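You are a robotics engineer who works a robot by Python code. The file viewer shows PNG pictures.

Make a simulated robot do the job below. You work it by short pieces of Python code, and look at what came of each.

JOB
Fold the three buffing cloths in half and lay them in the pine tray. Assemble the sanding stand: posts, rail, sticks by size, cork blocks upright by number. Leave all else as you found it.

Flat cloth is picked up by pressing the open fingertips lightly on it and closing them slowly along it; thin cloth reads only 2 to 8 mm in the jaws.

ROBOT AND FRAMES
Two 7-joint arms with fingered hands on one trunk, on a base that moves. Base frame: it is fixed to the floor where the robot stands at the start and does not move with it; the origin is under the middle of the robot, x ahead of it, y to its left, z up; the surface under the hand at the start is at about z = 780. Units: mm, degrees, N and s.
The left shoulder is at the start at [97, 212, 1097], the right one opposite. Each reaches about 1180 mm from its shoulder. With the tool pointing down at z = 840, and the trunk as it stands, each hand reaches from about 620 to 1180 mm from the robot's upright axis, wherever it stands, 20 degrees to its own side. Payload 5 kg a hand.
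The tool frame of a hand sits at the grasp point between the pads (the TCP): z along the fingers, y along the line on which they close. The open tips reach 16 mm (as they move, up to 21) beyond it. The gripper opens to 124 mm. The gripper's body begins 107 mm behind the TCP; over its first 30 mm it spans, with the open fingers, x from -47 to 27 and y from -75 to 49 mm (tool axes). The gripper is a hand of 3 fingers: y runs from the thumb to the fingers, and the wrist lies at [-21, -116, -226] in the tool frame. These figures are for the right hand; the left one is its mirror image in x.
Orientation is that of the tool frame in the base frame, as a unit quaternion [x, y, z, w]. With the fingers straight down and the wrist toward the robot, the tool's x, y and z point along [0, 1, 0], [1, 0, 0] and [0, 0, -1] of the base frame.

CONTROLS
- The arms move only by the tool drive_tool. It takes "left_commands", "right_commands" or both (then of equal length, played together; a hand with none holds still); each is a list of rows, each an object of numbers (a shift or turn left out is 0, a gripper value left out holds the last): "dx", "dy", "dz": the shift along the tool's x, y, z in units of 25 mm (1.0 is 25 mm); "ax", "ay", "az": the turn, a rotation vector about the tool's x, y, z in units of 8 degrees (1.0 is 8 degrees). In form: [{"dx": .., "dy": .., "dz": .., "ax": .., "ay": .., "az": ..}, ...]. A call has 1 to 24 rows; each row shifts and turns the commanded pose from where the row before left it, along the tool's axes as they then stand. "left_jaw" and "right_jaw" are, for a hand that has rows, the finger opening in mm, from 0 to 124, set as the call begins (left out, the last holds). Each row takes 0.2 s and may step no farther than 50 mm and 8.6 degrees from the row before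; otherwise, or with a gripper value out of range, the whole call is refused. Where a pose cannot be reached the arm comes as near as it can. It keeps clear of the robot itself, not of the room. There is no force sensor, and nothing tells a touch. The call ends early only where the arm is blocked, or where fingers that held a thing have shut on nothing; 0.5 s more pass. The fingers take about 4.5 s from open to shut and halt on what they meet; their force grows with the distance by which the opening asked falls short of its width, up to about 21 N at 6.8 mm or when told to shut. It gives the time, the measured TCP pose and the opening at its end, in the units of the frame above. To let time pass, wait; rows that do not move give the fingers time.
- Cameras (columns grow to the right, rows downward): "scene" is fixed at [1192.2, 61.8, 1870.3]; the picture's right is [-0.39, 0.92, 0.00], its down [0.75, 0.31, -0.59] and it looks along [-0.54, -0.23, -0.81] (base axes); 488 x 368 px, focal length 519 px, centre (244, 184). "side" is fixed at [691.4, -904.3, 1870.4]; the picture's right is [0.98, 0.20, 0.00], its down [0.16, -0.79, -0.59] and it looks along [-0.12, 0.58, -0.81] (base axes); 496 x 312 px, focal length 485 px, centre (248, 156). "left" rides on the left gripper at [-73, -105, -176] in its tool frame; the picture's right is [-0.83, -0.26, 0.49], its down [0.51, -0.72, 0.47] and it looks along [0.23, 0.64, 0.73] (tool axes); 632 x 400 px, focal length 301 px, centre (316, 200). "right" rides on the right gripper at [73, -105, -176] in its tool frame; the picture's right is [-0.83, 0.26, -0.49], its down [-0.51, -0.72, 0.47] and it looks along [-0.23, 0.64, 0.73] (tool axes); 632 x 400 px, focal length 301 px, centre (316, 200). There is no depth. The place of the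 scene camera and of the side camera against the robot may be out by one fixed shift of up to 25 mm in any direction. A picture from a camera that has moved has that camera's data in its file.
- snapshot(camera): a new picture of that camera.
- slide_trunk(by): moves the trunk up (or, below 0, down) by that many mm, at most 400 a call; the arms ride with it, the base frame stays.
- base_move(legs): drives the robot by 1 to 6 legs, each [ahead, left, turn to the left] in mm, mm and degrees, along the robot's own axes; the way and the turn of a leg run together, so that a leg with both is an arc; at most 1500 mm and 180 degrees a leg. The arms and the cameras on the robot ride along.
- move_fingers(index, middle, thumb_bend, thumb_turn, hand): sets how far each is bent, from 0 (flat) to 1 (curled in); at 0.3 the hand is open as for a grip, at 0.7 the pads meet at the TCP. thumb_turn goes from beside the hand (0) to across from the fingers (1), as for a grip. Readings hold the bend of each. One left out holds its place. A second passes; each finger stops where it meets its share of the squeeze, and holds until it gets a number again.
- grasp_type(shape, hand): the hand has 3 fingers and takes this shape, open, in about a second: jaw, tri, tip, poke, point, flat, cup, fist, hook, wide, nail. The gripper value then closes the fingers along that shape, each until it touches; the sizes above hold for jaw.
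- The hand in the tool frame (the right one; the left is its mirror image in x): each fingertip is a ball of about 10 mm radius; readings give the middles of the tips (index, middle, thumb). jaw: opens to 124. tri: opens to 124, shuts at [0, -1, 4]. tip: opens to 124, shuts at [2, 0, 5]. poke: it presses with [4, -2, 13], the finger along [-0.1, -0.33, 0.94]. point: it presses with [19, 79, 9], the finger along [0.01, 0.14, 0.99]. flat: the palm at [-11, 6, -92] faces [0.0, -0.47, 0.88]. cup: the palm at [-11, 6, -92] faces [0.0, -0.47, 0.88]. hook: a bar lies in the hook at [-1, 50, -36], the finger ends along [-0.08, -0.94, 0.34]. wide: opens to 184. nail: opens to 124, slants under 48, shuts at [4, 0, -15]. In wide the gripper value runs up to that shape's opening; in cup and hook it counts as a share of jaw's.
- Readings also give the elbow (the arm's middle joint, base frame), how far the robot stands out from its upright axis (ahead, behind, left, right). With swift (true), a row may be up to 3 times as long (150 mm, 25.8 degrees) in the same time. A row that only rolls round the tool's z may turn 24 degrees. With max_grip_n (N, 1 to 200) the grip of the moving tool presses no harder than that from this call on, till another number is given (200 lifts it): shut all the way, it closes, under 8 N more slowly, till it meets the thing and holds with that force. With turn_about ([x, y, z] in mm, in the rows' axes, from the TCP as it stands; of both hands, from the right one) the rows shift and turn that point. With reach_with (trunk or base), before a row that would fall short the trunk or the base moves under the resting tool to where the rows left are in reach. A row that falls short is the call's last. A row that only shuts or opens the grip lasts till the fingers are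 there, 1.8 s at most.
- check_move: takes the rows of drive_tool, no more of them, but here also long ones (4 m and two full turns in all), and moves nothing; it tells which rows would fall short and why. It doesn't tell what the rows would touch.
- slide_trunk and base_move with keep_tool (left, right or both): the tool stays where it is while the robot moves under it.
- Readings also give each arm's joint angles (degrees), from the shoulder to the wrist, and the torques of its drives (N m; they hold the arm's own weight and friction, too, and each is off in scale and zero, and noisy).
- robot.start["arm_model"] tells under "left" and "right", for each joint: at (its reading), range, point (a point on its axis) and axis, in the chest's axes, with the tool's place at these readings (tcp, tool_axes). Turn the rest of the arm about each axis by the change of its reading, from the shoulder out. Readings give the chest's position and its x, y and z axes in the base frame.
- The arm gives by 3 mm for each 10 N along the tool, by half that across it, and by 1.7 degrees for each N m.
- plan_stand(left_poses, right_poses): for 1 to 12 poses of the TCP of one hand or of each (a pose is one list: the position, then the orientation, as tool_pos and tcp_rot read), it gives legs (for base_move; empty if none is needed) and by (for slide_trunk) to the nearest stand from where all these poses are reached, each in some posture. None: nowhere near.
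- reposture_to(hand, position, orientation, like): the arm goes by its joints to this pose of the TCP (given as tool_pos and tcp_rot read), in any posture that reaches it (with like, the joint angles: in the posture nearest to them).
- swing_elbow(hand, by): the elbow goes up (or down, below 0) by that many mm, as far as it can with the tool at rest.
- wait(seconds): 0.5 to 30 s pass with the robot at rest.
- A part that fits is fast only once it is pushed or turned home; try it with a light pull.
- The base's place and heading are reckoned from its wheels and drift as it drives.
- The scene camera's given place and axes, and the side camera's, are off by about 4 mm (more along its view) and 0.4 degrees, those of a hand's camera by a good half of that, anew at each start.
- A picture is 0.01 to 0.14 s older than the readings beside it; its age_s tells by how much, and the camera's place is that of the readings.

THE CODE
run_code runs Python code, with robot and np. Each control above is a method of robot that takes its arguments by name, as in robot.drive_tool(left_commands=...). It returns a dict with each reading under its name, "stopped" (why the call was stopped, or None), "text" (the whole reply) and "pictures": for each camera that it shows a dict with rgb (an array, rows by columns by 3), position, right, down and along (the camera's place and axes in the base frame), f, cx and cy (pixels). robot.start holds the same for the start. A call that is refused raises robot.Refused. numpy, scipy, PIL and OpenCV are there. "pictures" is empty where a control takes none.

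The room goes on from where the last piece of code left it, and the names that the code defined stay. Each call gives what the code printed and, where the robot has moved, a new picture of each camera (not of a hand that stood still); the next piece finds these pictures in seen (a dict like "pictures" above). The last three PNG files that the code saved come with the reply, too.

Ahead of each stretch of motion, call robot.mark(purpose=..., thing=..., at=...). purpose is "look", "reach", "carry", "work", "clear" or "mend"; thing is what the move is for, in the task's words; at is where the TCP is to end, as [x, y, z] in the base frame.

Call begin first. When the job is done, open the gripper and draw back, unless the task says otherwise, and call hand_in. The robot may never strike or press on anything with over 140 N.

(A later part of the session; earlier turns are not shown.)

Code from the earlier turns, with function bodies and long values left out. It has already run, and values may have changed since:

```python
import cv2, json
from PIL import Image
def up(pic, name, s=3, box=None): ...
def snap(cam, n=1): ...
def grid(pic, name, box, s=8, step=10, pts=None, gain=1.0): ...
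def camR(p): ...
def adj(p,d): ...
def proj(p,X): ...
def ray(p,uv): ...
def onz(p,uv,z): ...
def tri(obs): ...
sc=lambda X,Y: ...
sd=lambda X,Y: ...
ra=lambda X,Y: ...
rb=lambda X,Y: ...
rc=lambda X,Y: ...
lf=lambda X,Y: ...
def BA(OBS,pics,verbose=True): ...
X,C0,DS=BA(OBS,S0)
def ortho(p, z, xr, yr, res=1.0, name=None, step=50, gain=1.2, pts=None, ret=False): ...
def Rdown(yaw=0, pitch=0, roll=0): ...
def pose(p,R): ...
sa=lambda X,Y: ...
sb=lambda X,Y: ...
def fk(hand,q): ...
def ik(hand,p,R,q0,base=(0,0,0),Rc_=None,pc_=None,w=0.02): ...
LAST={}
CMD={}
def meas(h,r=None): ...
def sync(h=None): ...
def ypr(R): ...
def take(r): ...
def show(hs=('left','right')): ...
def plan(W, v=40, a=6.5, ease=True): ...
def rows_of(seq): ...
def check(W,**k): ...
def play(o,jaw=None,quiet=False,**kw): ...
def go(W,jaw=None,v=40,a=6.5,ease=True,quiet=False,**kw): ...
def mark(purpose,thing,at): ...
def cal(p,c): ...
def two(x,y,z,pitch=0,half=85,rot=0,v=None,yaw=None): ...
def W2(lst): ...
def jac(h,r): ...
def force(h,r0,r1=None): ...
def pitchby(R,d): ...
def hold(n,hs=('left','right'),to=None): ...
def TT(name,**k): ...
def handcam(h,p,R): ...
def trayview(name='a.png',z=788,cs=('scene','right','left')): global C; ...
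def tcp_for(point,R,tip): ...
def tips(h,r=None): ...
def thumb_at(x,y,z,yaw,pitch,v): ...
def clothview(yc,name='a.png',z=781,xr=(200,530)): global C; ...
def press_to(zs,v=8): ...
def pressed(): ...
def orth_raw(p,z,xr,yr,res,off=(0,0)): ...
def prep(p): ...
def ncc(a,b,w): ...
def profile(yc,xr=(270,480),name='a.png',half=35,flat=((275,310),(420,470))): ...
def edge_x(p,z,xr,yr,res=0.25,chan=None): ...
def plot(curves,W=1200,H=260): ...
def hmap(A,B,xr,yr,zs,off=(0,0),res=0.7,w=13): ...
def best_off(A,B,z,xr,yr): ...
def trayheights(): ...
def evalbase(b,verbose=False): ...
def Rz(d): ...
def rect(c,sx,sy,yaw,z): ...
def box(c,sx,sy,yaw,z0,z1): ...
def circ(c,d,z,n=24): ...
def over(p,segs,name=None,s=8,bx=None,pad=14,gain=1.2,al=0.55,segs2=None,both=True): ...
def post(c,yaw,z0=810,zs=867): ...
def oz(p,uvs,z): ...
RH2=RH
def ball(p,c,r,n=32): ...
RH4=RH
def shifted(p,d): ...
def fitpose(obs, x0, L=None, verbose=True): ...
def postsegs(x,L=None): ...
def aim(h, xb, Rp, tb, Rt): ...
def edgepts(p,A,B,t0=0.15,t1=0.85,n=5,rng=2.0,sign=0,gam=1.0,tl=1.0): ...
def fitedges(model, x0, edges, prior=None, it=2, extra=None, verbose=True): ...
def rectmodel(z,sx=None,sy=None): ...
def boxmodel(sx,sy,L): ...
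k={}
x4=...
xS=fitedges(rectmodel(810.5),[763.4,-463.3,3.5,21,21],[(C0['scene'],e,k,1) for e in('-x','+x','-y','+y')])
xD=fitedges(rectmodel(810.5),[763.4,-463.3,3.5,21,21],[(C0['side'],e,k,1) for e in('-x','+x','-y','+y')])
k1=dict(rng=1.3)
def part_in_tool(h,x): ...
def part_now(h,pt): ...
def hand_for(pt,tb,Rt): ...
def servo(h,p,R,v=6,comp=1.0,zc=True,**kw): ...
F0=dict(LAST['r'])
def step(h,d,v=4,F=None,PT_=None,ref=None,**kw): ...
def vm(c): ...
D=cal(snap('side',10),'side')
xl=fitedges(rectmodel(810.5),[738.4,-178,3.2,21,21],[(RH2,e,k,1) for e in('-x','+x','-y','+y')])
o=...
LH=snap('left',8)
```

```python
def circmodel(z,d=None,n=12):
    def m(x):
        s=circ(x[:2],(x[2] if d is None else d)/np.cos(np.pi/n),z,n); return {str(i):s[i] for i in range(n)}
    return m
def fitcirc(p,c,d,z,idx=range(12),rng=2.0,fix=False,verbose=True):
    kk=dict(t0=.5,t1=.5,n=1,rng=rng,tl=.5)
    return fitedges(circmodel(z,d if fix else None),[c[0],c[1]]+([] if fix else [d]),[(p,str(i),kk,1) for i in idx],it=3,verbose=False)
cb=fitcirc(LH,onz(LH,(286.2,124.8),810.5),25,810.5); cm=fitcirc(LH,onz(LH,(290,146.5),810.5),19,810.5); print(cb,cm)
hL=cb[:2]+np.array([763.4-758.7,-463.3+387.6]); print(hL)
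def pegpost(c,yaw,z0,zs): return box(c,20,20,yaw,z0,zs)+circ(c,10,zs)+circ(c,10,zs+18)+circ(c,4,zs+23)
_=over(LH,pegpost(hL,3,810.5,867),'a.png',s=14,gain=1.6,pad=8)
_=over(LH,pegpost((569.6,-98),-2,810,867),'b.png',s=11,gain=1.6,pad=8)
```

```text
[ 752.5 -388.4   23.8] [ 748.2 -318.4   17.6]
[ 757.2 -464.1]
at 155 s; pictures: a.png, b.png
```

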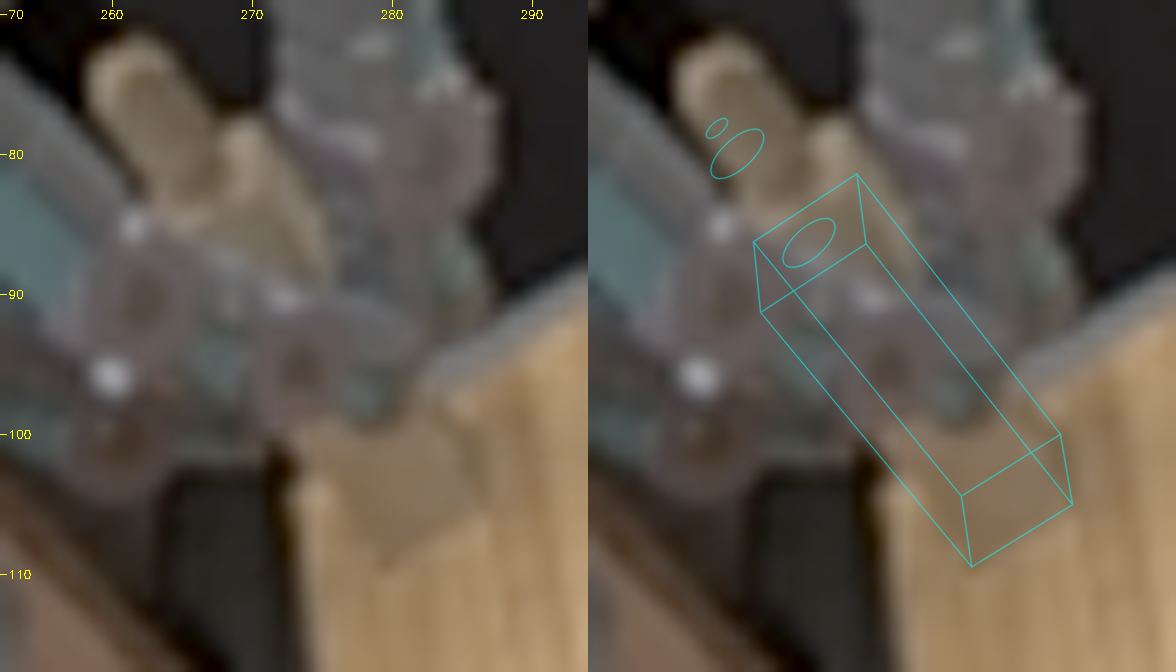

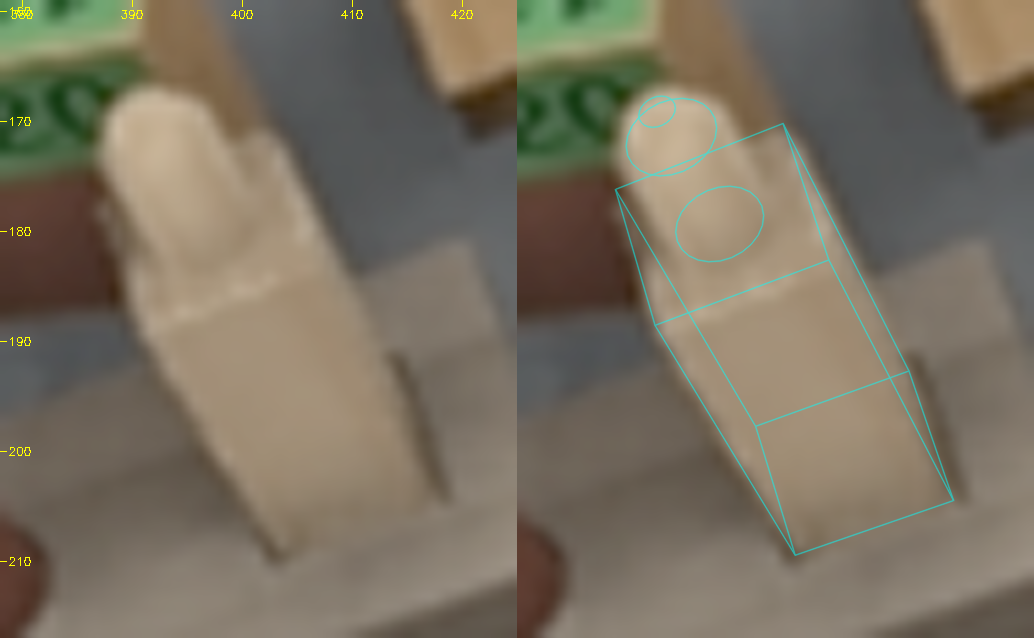

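```python
def shift2(p0,p1,bx,up=8):
    x0,y0,x1,y1=bx
    a=cv2.cvtColor(p0['rgb'],cv2.COLOR_RGB2GRAY).astype(np.float32); b=cv2.cvtColor(p1['rgb'],cv2.COLOR_RGB2GRAY).astype(np.float32)
    m=7; A=cv2.resize(a[y0:y1,x0:x1],None,fx=up,fy=up,interpolation=cv2.INTER_CUBIC); B=cv2.resize(b[y0-m:y1+m,x0-m:x1+m],None,fx=up,fy=up,interpolation=cv2.INTER_CUBIC)
    R_=cv2.matchTemplate(B,A,cv2.TM_CCOEFF_NORMED); j,i=np.unravel_index(R_.argmax(),R_.shape); return np.array([i/up-m,j/up-m]),round(float(R_.max()),2)
LA=LH
mark('work','far post',[748,-458,848])
e=step('right',[0.6,-1.0,-12],4,F0)
LB=snap('left',8); print(shift2(LA,LB,(257,69,268,80)), shift2(LA,LB,(278,117,295,133)))
print('px per mm z',(proj(LB,[757,-464,900])-proj(LB,[757,-464,890]))/10*100,'y',(proj(LB,[757,-454,890])-proj(LB,[757,-464,890]))*10,'x',(proj(LB,[767,-464,890])-proj(LB,[757,-464,890]))*10)
_=over(LB,pegpost(hL,3,810.5,872),'a.png',s=14,gain=1.6,pad=8)
```

```text
t 155.8 cmd z 842.1 pos [ 748.9 -457.3  848.2] err [0.8 0.5 6.1] F [-1.7  1.5 10.4] w 5.5 [[8.3, 0.4, 1.4], [-16.0, 18.2, 5.7], [1.1, -12.8, 2.8]] 
(array([0.9, 2.5]), 0.97) (array([0. , 0.2]), 1.0)
px per mm z [-29.7 -36.8] y [ 0.3 26.5] x [-37.7  23.9]
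at 156 s; pictures: scene, right, side, a.png
```

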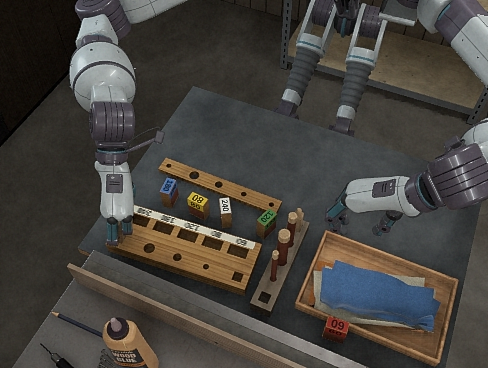

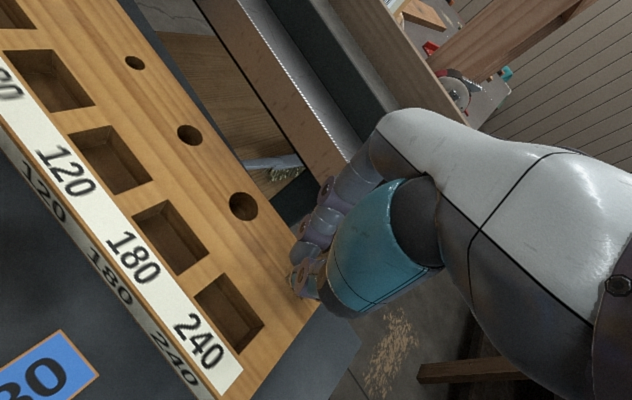

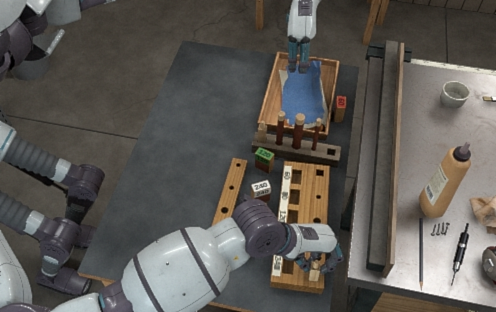

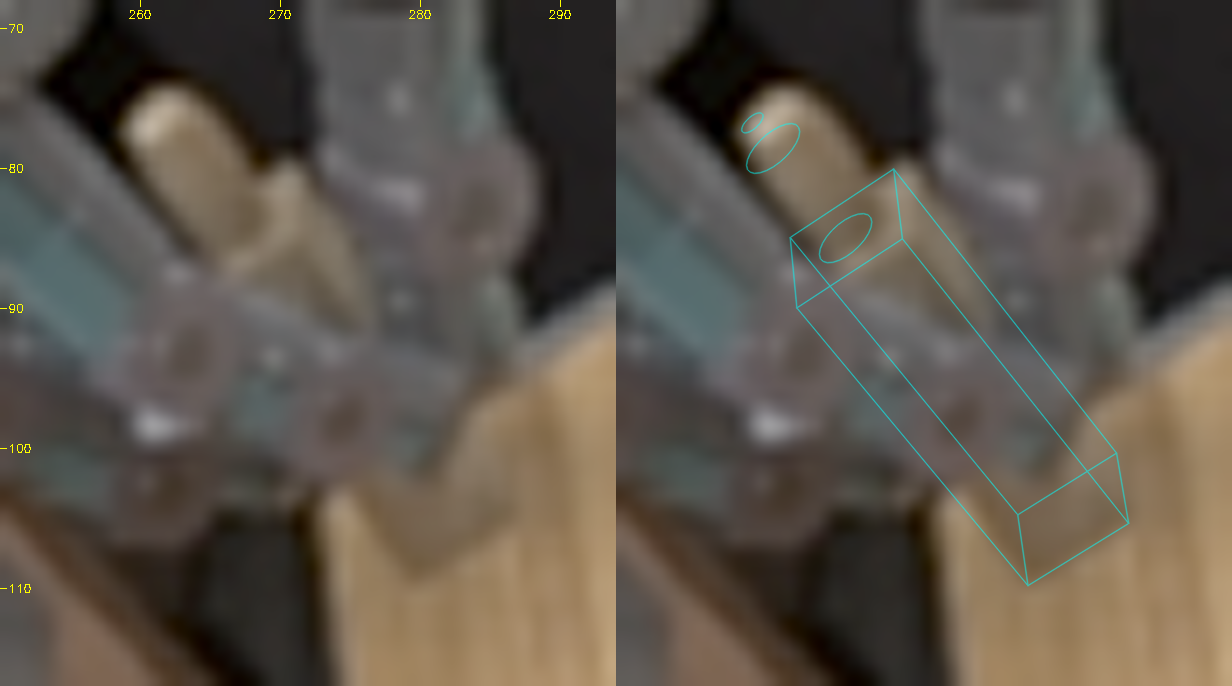

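```python
mark('clear','far post',[748,-458,925])
p,R=CMD['right']
r=go({'right':[(p+[0,0,6.5],R,6)]},quiet=True)
r=play(hold(1,('right',)),jaw=50,quiet=True)
p,R=CMD['right']
r=go({'right':[(p+[0,0,75],R,25)]})
mark('reach','near post',[566.8,-98,935])
r=go({'right':[((640,-462,935),Rdown(10)),((512,-462,925),Rdown(-2))],'left':[((590,-40,985),Rdown(-88)),((566.8,-96,940),Rdown(-92))]},jaw={'right':56,'left':None},v=35)
LH=snap('left',6); RH=snap('right',6); S=cal(snap('scene',10),'scene'); D=cal(snap('side',10),'side')
_=over(LH,pegpost((569.6,-98),-2,810,867),'a.png',s=9,gain=1.4,pad=14,segs2=ball(LH,tips('left')[0],10))
_=over(D,pegpost(xD[:2],3.5,810.5,872),'b.png',s=14,gain=1.3,pad=8)
_=over(S,pegpost(xS[:2],3.5,810.5,872),'c.png',s=14,gain=1.3,pad=8)
```

```text
t 160.5 stopped None base [-176.0, -229.0, 0.2] chest [-93.7, -228.5, 1107.3]
  right [ 748.5 -458.5  923. ] ypr [26.2  3.2 -8.6] err [ 0.4 -0.7 -0.6] w 49.9 tips [[8.2, 34.7, 5.1], [-16.0, 35.0, 5.1], [-0.7, -36.0, 3.3]] 
     q [114.3, 45.0, -67.1, 88.4, 63.9, -67.1, 13.1] tq [40.25, 2.68, 24.18, 4.82, -0.67, 1.07, 0.19] el [278.9, -756.0, 1038.0] bend [0.54, 0.54, 0.54, 1.0]
t 162.8 stopped None base [-176.0, -229.0, 0.2] chest [-93.7, -228.4, 1106.1]
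  right [ 512.1 -462.9  924.8] ypr [-1.7  0.2 -0.1] err [ 0.1 -0.9 -0.2] w 55.1 tips [[8.2, 38.2, 4.8], [-15.8, 37.8, 4.4], [-0.4, -39.3, 3.2]] 
     q [110.9, 61.9, -64.8, 126.7, 58.3, -86.8, 61.9] tq [28.54, 4.33, 21.41, 2.31, -1.26, 0.79, 0.12] el [171.0, -847.1, 1043.9] bend [0.52, 0.52, 0.53, 1.0]
  left [567.7 -97.4 939.4] ypr [-91.7  -0.    0. ] err [ 0.9 -1.4 -0.6] w 40.9 tips [[-8.1, 30.7, 5.1], [15.3, 31.7, 5.7], [-0.4, -33.1, 4.1]] 
     q [111.3, 44.5, -60.5, 95.2, 106.4, -82.7, -42.4] tq [37.85, 3.38, 18.03, 2.1, 0.6, 0.7, -0.24] el [279.8, 296.0, 1021.0] bend [0.56, 0.56, 0.57, 1.0]
at 163 s; pictures: scene, right, left, side, b.png, c.png
```

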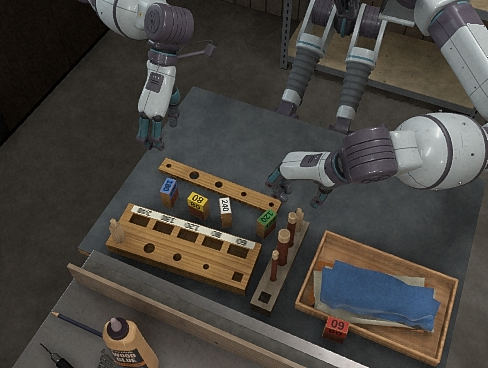

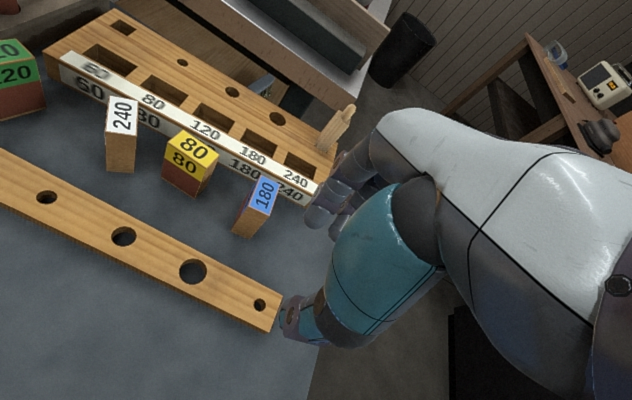

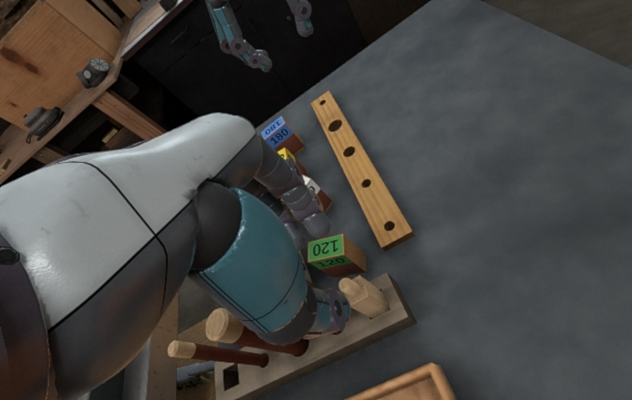

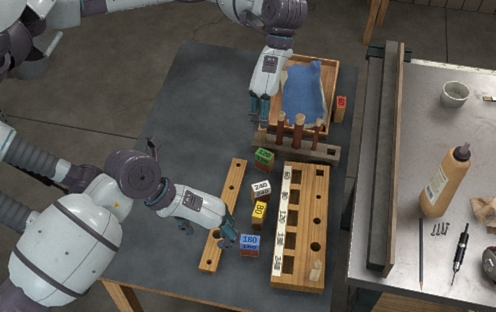

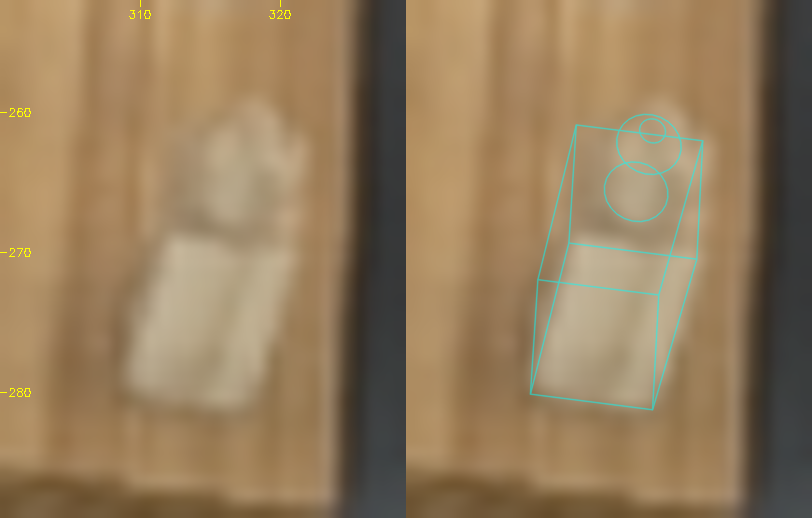

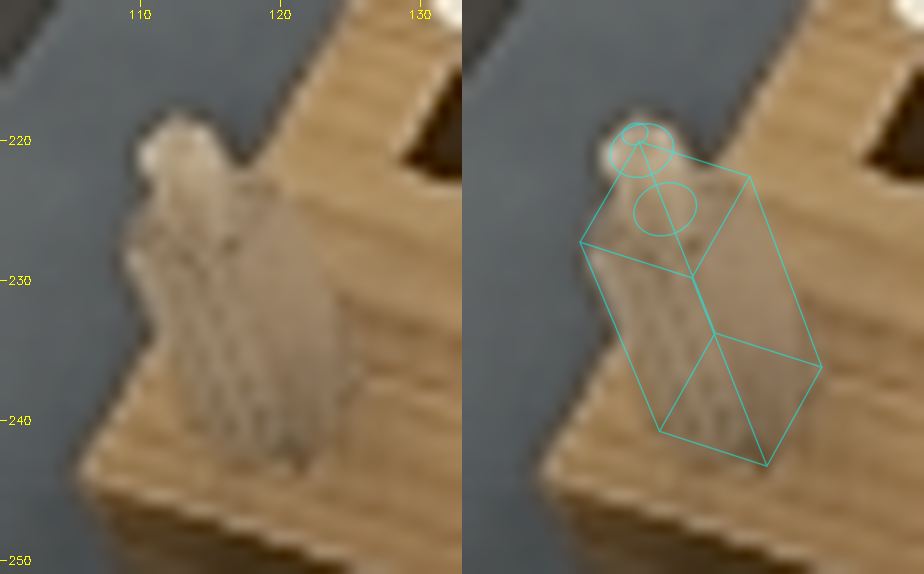

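```python
def vm2(z0,z1,s=20):
    def m(x):
        sg=box(x[:2],s,s,x[2],z0,z1); return dict(zip(['b-y','b+x','b+y','b-x','t-y','t+x','t+y','t-x','v--','v+-','v++','v-+'],sg))
    return m
T=tips('left')
_=over(LH,pegpost((569.6,-98),-2,810,867),'a.png',s=8,gain=1.5,pad=14,segs2=ball(LH,T[0],10))
_=over(RH,pegpost((758.5,-467.3),3,810.5,873),'b.png',s=10,gain=1.4,pad=10)
print(proj(LH,T))
```

```text
[[316.7 225.6]
 [292.4 239.2]
 [332.1 307.3]]
at 163 s; pictures: a.png, b.png
```

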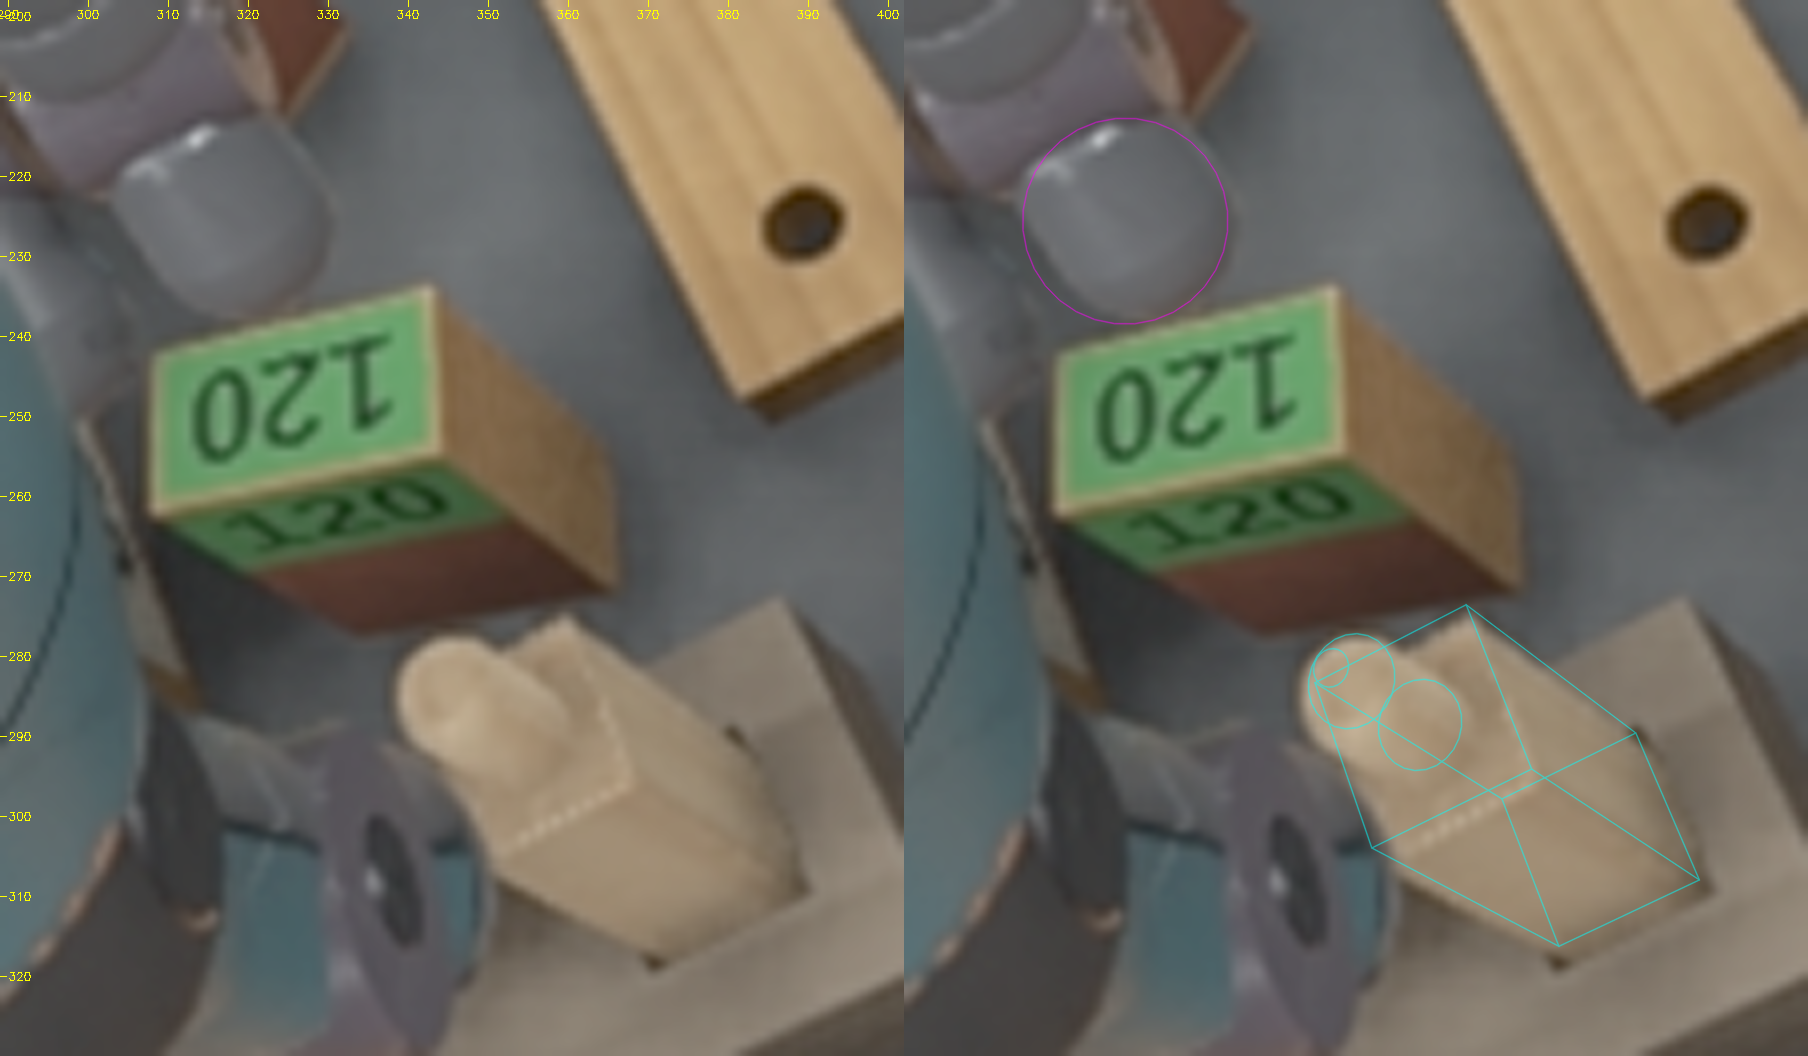

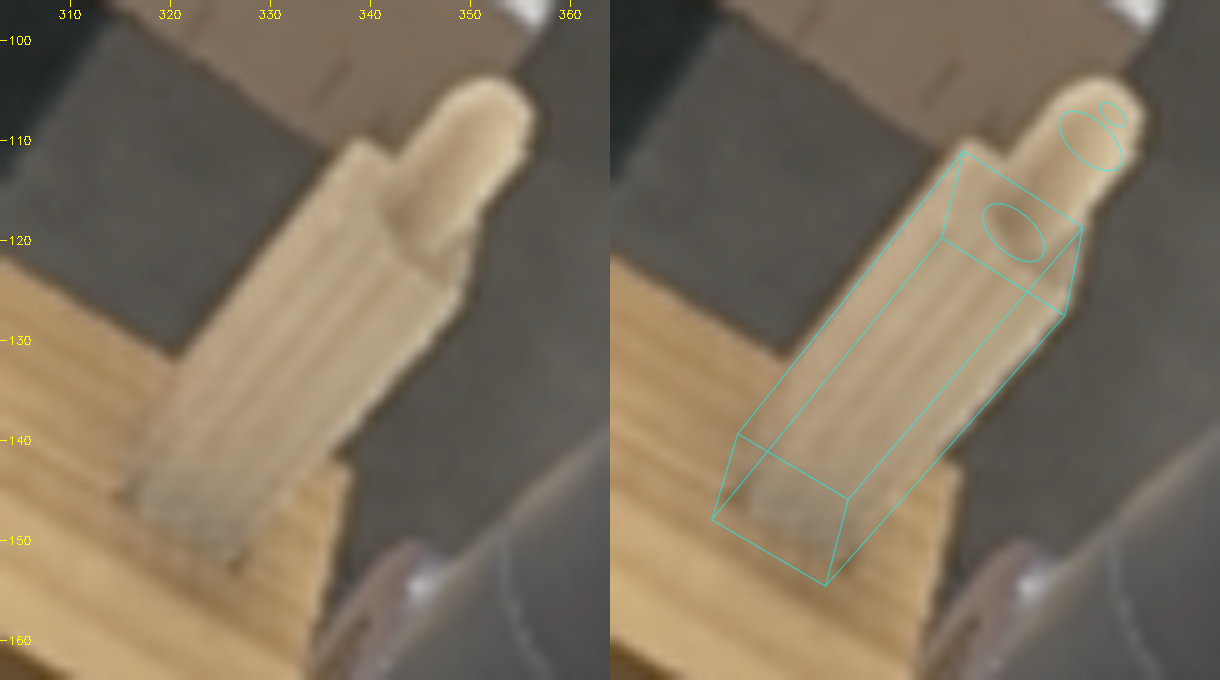

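```python
P=oz(LH,[(359.7,275),(368,296.3)],867); print(P.mean(0)+[10,-.35,0])
mark('reach','near post',[566,-96.8,853])
RL=Rdown(-92)
r=go({'left':[((565.3,-95.8,900),RL,25),((565.3,-95.8,853.5),RL,20)]})
LH=snap('left',6); LH2=LH; T=tips('left')
_=over(LH,pegpost((568.7,-96.7),-2,810,867),'a.png',s=8,gain=1.5,pad=14,segs2=ball(LH,T[0],10))
```

```text
[[559.4, -106.3], [560.3, -85.8]] mean [559.8 -96. ]
[569.8 -96.4 867. ]
t 164.5 stopped None base [-176.0, -229.0, 0.2] chest [-93.7, -228.6, 1107.5]
  left [565.7 -96.7 852.8] ypr [-91.7   0.   -0.1] err [ 0.4 -0.9 -0.7] w 40.9 tips [[-8.1, 30.7, 5.1], [15.3, 31.7, 5.7], [-0.4, -33.1, 4.1]] 
     q [105.3, 45.7, -63.2, 96.1, 103.4, -76.9, -46.1] tq [38.36, 5.0, 19.07, 3.26, 0.51, 0.8, -0.21] el [264.1, 303.2, 987.1] bend [0.56, 0.56, 0.57, 1.0]
at 164 s; pictures: scene, left, side, a.png
```

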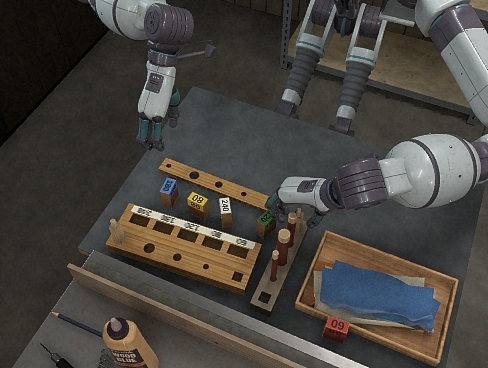

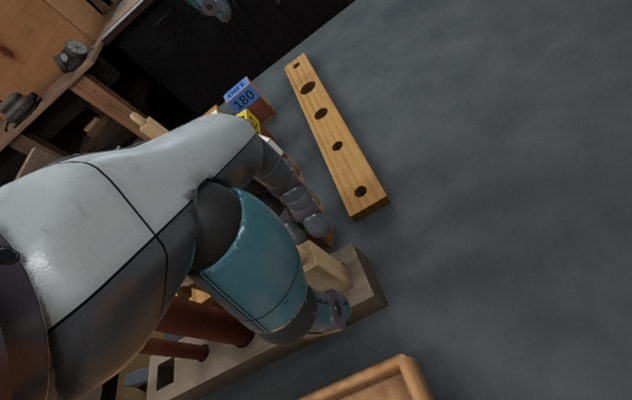

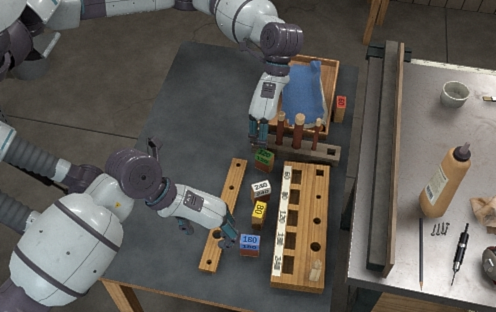

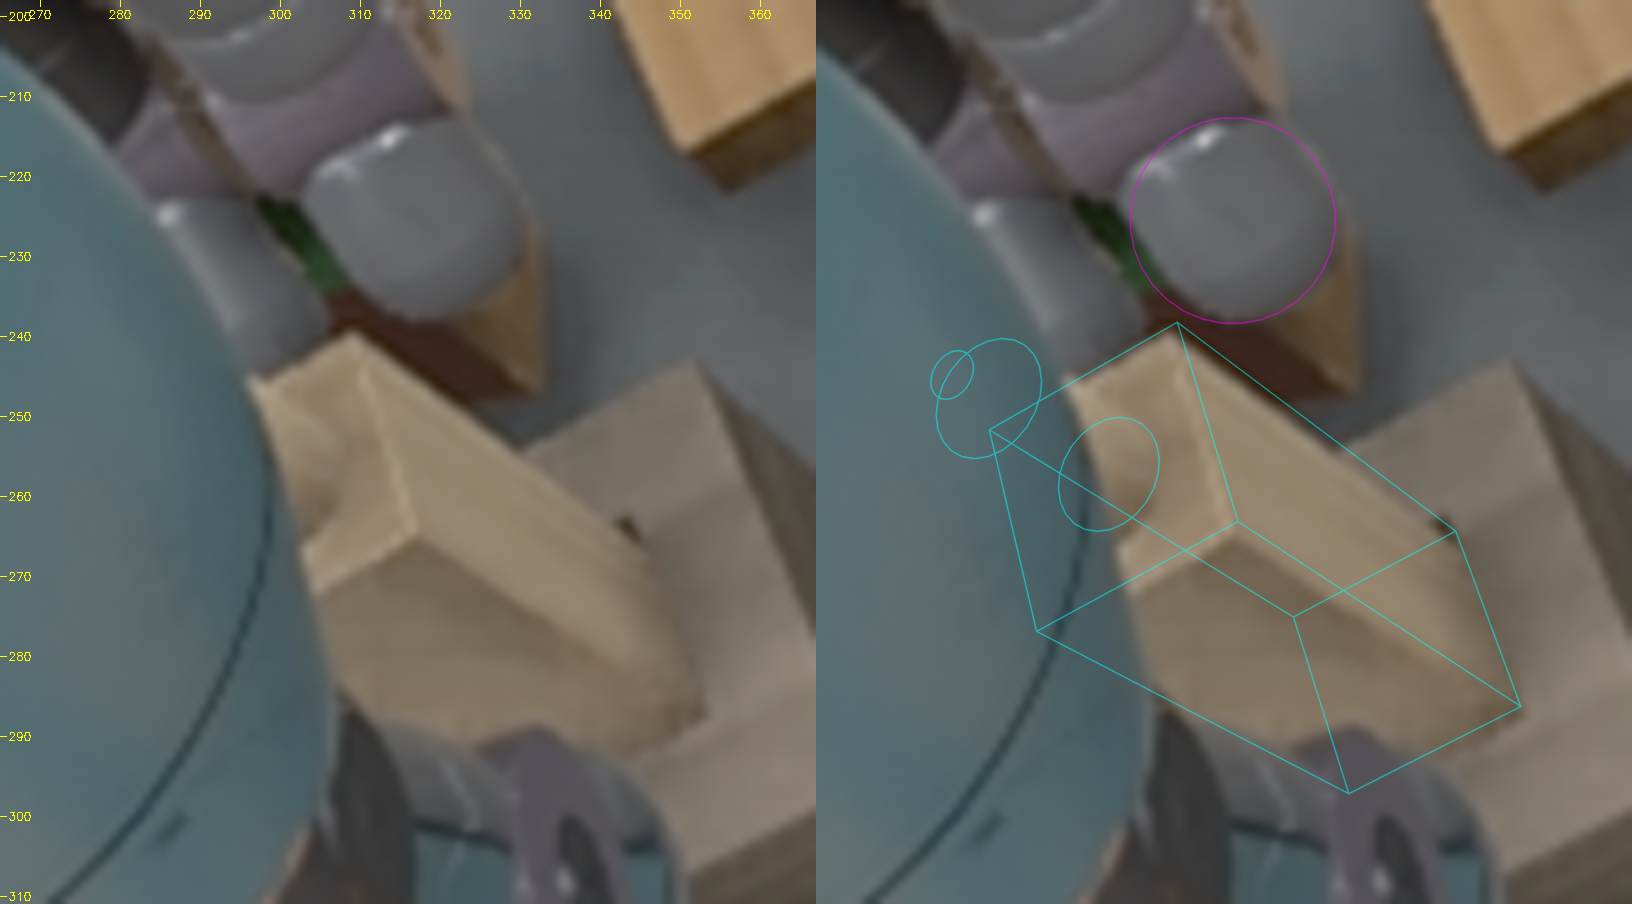

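```python
p,R=CMD['left']; r0=dict(LAST['r'])
mark('reach','near post',[567.1,-95.7,853])
o=hold(7,('left',),to={'left':(p+[1.5,0.9,0],R)})
r=play(o,jaw=13,max_grip_n=200)
print(force('left',r0))
LH=snap('left',6); LH3=LH; T=tips('left')
_=over(LH,pegpost((569.6,-96),-2,810,867),'a.png',s=8,gain=1.5,pad=14,segs2=ball(LH,T[0],10))
```

```text
t 166.9 stopped None base [-176.0, -229.0, 0.2] chest [-93.8, -228.6, 1107.5]
  left [567.2 -95.9 853.3] ypr [-91.7  -0.    0. ] err [ 0.4 -1.  -0.2] w 13.9 tips [[-8.2, 16.7, 5.8], [16.6, 16.6, 4.1], [-0.7, -20.9, 3.9]] 
     q [105.3, 45.7, -63.1, 95.8, 103.4, -77.0, -46.3] tq [38.12, 4.97, 18.44, 4.81, 0.82, 0.62, -0.2] el [264.0, 302.0, 987.0] bend [0.65, 0.65, 0.65, 1.0]
[1.8 0.7 0.1]
at 167 s; pictures: scene, left, side, a.png
```

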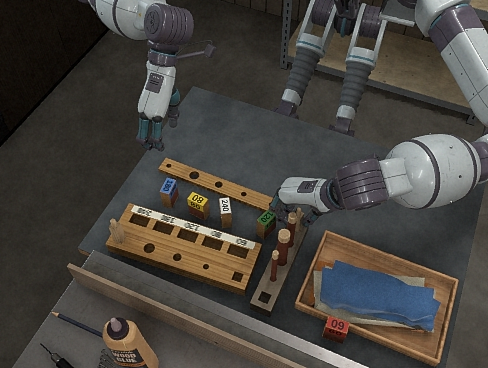

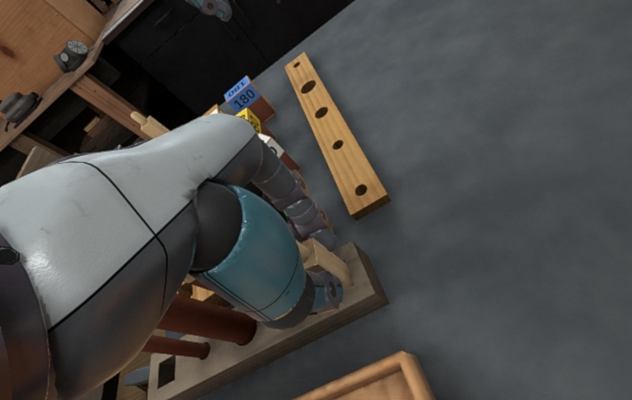

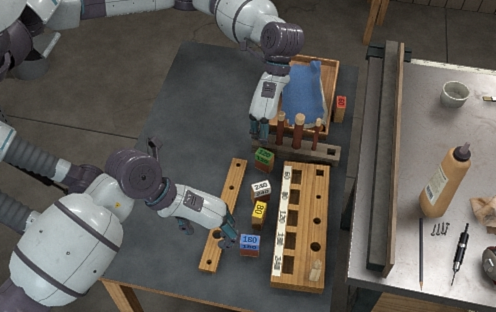

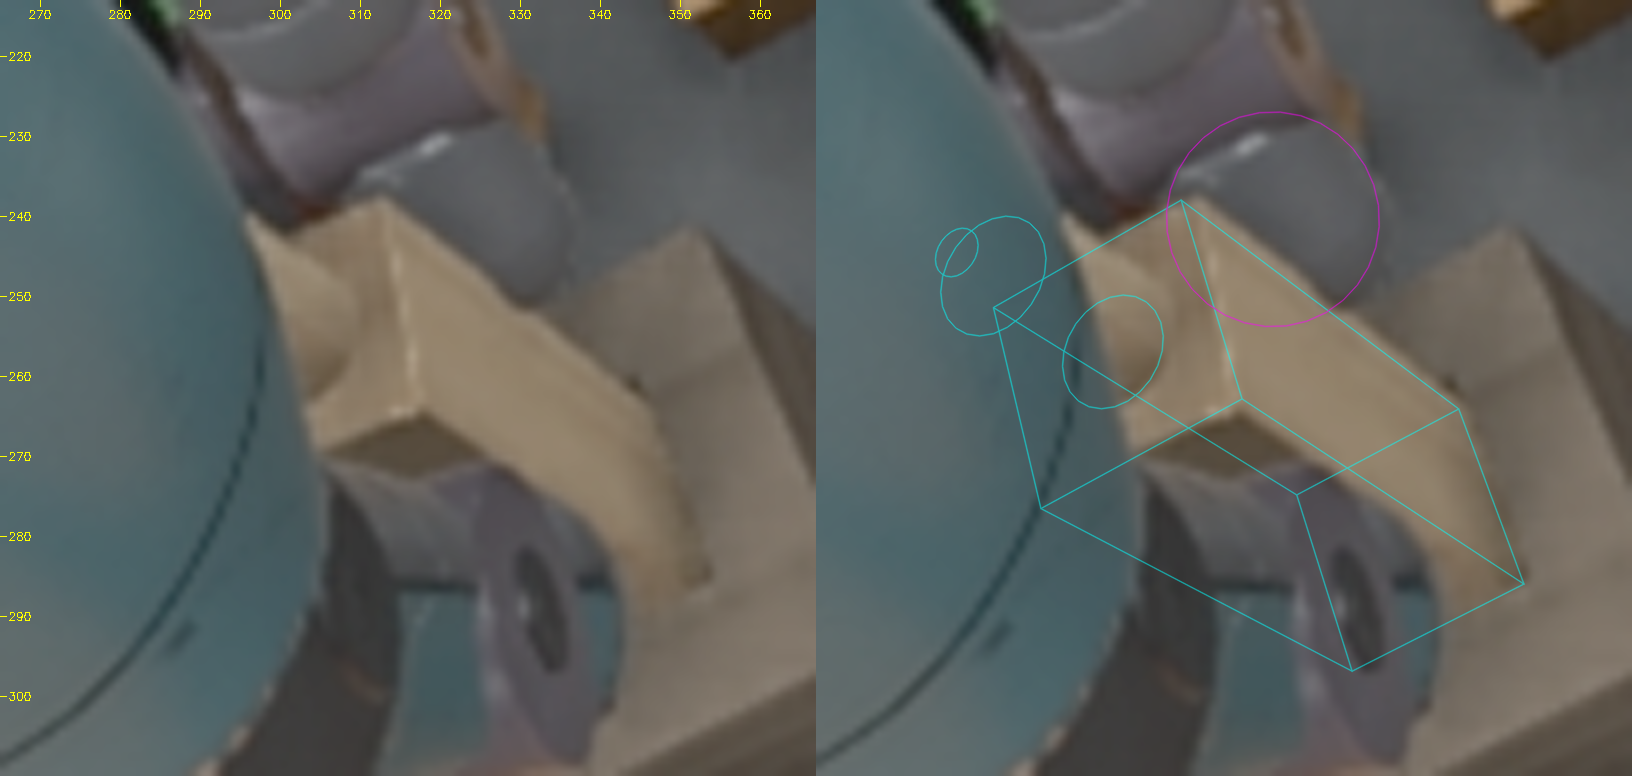

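```python
mark('carry','near post',(738.5,-180.6,912))
p0=CMD['left'][0]
r=go({'left':[(p0+[0,0,30],RL,12),(p0+[0,-4,68],RL,25),((590,-170,935),Rdown(-72),35),((680,-195,932),Rdown(-25),40),((738.5,-180,913),Rdown(3),30)]},a=7.5)
LH=snap('left',6); LH4=LH; RH=snap('right',6)
S=cal(snap('scene',10),'scene'); D=cal(snap('side',10),'side')
p,R=meas('left'); c=p+R@[2.8,0,0]
_=over(LH,post(c,3,p[2]-70,p[2]+14),'a.png',s=7,gain=1.5,pad=20,segs2=rect((738.5,-177.8),21.3,21.3,3,810.5))
o1=over(D,post(c+[7,7,0],3,p[2]-70,p[2]+14),s=10,gain=1.3,pad=10,segs2=rect((745.9,-170.7),21.3,21.3,3.4,810.5))
o2=over(S,post(c+[7,7,0],3,p[2]-70,p[2]+14),s=10,gain=1.3,pad=10,segs2=rect((745.9,-170.7),21.3,21.3,3.4,810.5))
def stack(ims,name,ax=1):
    if ax==1:
        H=max(i.shape[0] for i in ims); o=np.hstack([np.pad(i,((0,H-i.shape[0]),(0,4),(0,0))) for i in ims])
    else:
        Wd=max(i.shape[1] for i in ims); o=np.vstack([np.pad(i,((0,4),(0,Wd-i.shape[1]),(0,0))) for i in ims])
    Image.fromarray(o).save(name)
stack([o1,o2],'b.png')
```

```text
t 171.8 stopped None base [-176.0, -229.0, 0.2] chest [-93.8, -228.6, 1107.2]
  left [ 739.1 -181.   911.5] ypr [ 3.  -0.2 -0.1] err [ 0.6 -1.  -1.5] w 13.9 tips [[-8.2, 16.7, 5.8], [15.4, 17.6, 4.3], [-0.7, -20.9, 3.9]] 
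     q [118.8, 28.4, -74.7, 87.0, 51.7, -82.5, 59.1] tq [45.23, -0.25, 19.37, 2.64, -1.38, 0.82, -0.28] el [357.8, 180.1, 1052.9] bend [0.65, 0.65, 0.65, 1.0]
at 172 s; pictures: scene, left, side, a.png, b.png
```

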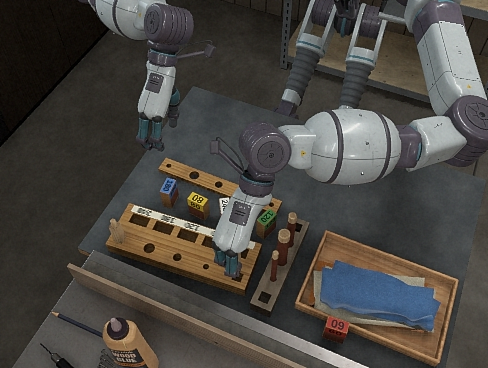

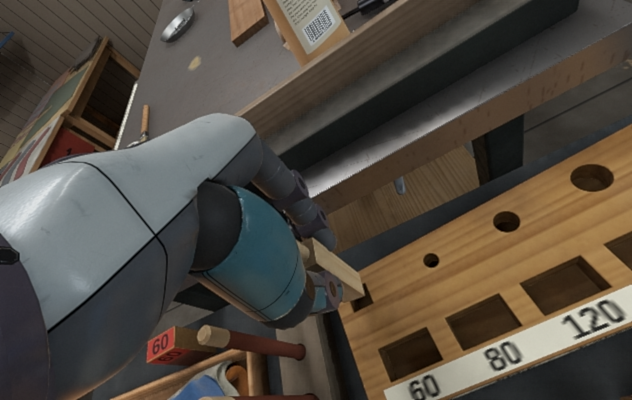

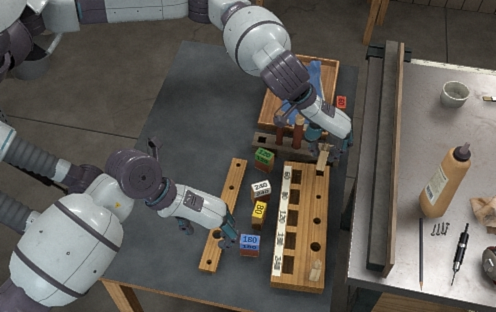

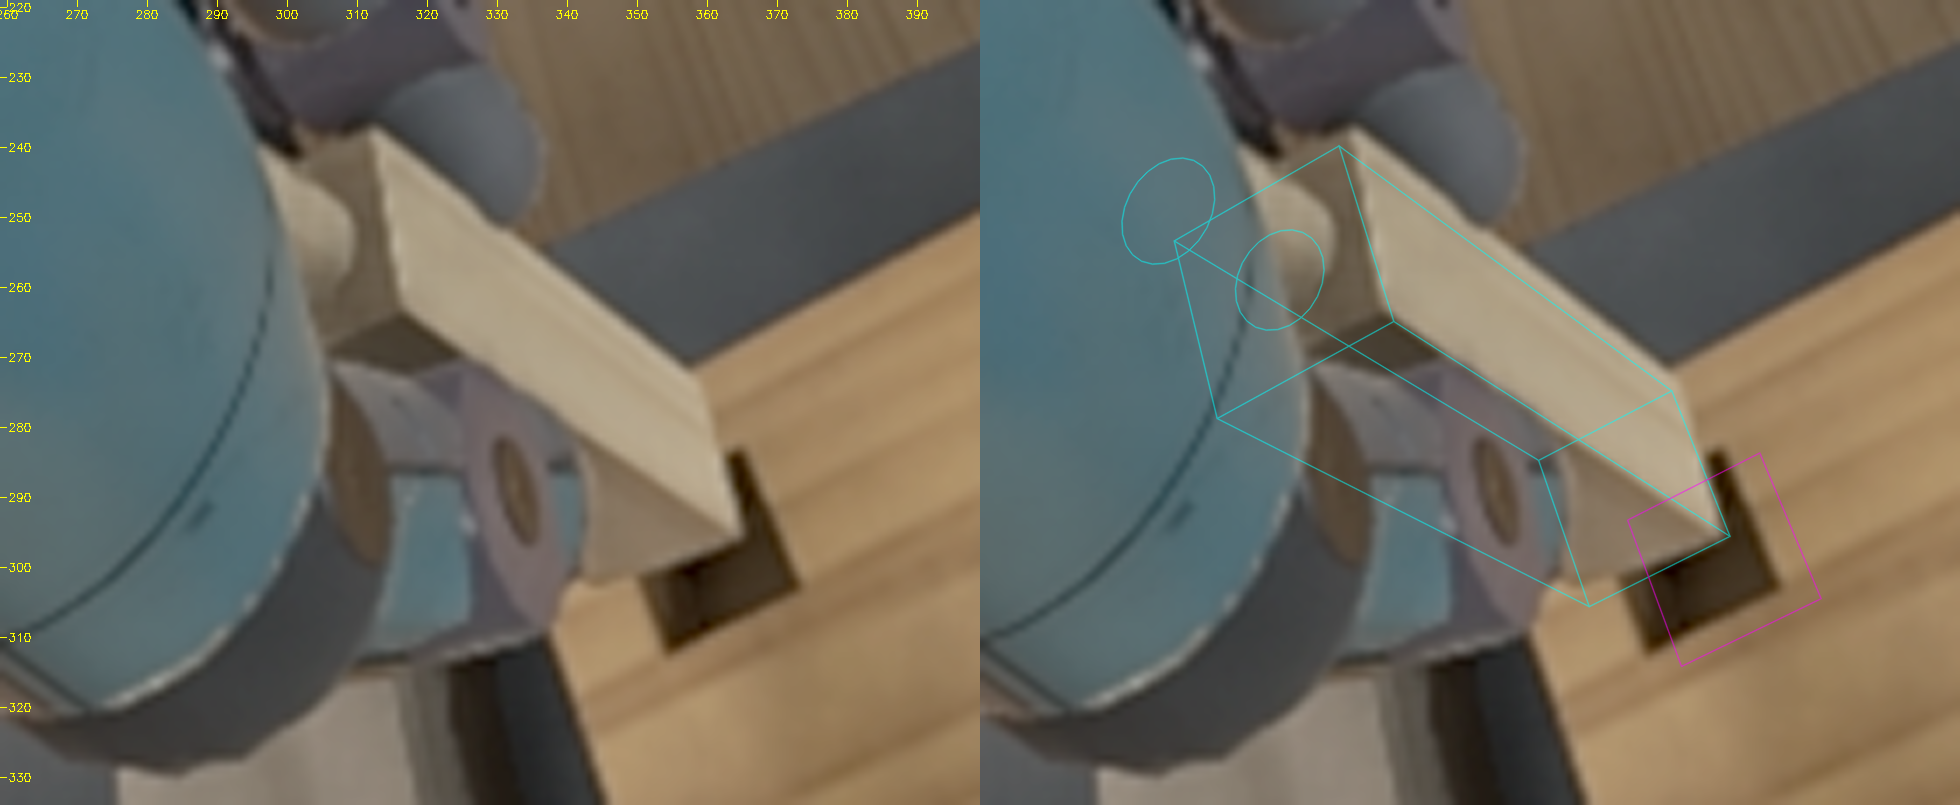

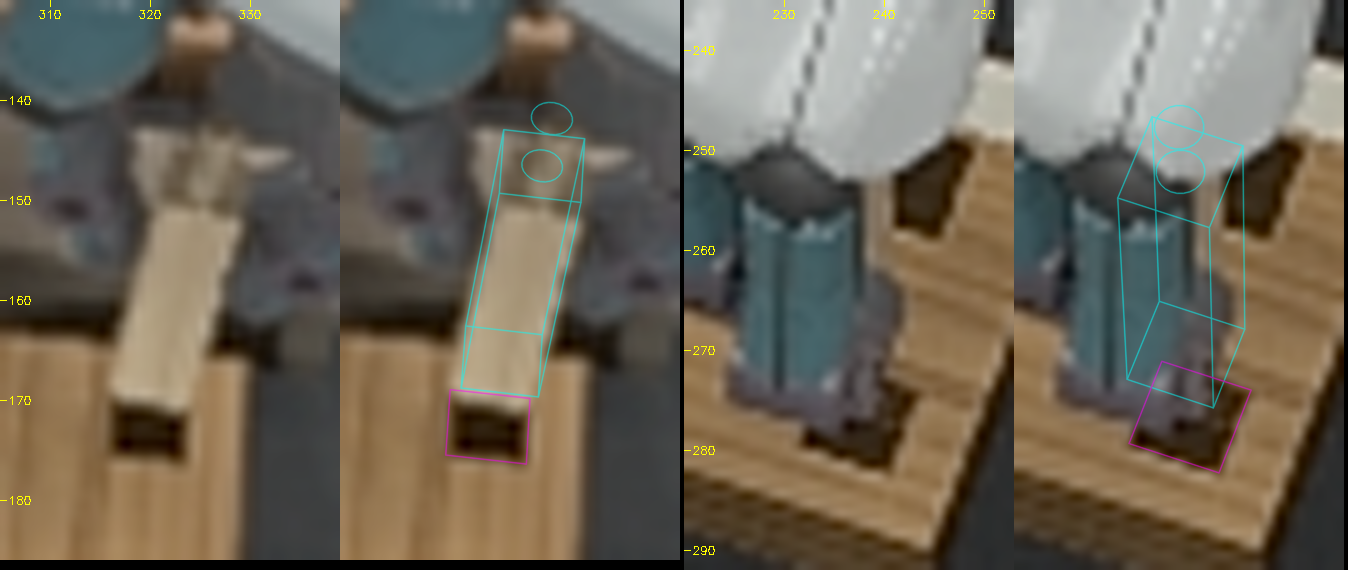

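```python
P=oz(LH,[(365,283),(373.3,303),(354.3,312.5)],810.5); h0=(P[0]+P[2])/2
xl=fitedges(rectmodel(810.5,21.3,21.3),[h0[0],h0[1],3],[(LH,'-y',k,1),(LH,'-x',k,1),(LH,'+y',dict(t0=.6,t1=.9,n=3),1)])
hLt=np.r_[xl[:2],810.5]
xD2=fitedges(rectmodel(810.5),[745.9,-170.7,3.5,21,21],[(C0['side'],e,k,1) for e in('-x','+x','-y','+y')])
xS2=fitedges(rectmodel(810.5),[745.9,-170.7,3.5,21,21],[(C0['scene'],e,k,1) for e in('-x','+x','-y','+y')])
P=oz(RH,[(108,23),(124,21),(137,31),(122,38)],810.5)
Dt=shifted(D,hLt-np.r_[xD2[:2],810.5]); St=shifted(S,hLt-np.r_[xS2[:2],810.5])
obs=[(LH,(10,-10,1),(312.5,237),1),(LH,(-10,-10,1),(316.5,263.7),1),(LH,(10,-10,0),(359,273.5),1),(LH,(-10,-10,0),(365.3,295.8),1),(Dt,(-10,-10,0),(315.8,170),1),(Dt,(10,-10,0),(323.8,171),1),(Dt,(10,-10,1),(329.2,152),1)]
x=fitpose(obs,[739,-178,842,0,0,3,84])
EL=lambda P_:[(P_,'b-y',k,1),(P_,'b-x',dict(t0=.5,t1=.9),1),(P_,'t-y',k,1),(P_,'t-x',dict(t0=.55,t1=.9,n=3),1),(P_,'t+x',dict(t0=.1,t1=.35,n=3),1),(P_,'v+-',dict(t0=.1,t1=.55),1),(P_,'v+-',dict(t0=.85,t1=.97,n=2),1),(P_,'v--',dict(t0=.05,t1=.4),1),(P_,'v--',dict(t0=.82,t1=.97,n=3),1)]
x=fitedges(boxmodel(20,20,None),x,EL(LH)+[(Dt,'b-y',k1,1),(Dt,'t-y',k1,1),(Dt,'v--',dict(rng=1.3,t0=.1,t1=.7),1),(Dt,'v+-',dict(rng=1.3,t0=.3,t1=.8),1)],prior=[5]*7)
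print('offset',x[:3]-hLt)
sg=postsegs(x); hs=rect(hLt,21.3,21.3,xl[2],810.5)
_=over(LH,sg,'a.png',s=8,gain=1.3,segs2=hs,bx=(290,225,380,318))
_=over(Dt,sg,'b.png',s=12,gain=1.3,pad=8,segs2=hs)
_=over(RH,sg,'c.png',s=9,gain=1.3,pad=12,segs2=hs)
```

```text
[[752.6, -183.0], [731.8, -184.2], [730.5, -163.5]] mean [ 738.3 -176.9]
[741.56, -173.24, 3.56] | -y:5 -0.01/0.07 -x:5 -0.00/0.08 +y:3 -0.02/0.03
[746.22, -171.05, 3.93, 19.82, 19.57] | -x:5 0.00/0.08 +x:5 0.00/0.04 -y:5 -0.00/0.09 +y:5 0.00/0.14
[746.28, -170.59, 3.58, 21.22, 21.39] | -x:5 -0.00/0.06 +x:5 0.00/0.04 -y:5 -0.00/0.02 +y:5 -0.00/0.02
[[740.1, -163.1], [759.4, -170.1], [756.6, -188.5], [730.6, -186.2]] mean [ 746.7 -177. ]
[ 740.  -179.   843.    -0.3    1.2   -3.9   82.1] res [-0.3  0.3  0.1 -0.3  0.3  0.2 -0.3 -0.3  0.2 -0.4 -0.2  0.4 -0.7  0.4  0.1]
[739.68, -179.05, 842.8, 0.0, 0.91, -3.87, 83.62] | b-y:5 -0.09/0.18 b-x:5 0.09/0.12 t-y:5 -0.11/0.11 t-x:3 0.44/0.18 t+x:3 0.16/0.49 v+-:5 0.18/0.02 v+-:2 0.29/0.03 v--:4 -0.09/0.02 v--:3 0.13/0.07 b-y:5 -0.06/0.04 t-y:5 -0.26/0.06 v--:5 -0.06/0.14 v+-:5 0.59/0.14
offset [-1.9 -5.8 32.3]
at 172 s; pictures: a.png, b.png, c.png
```

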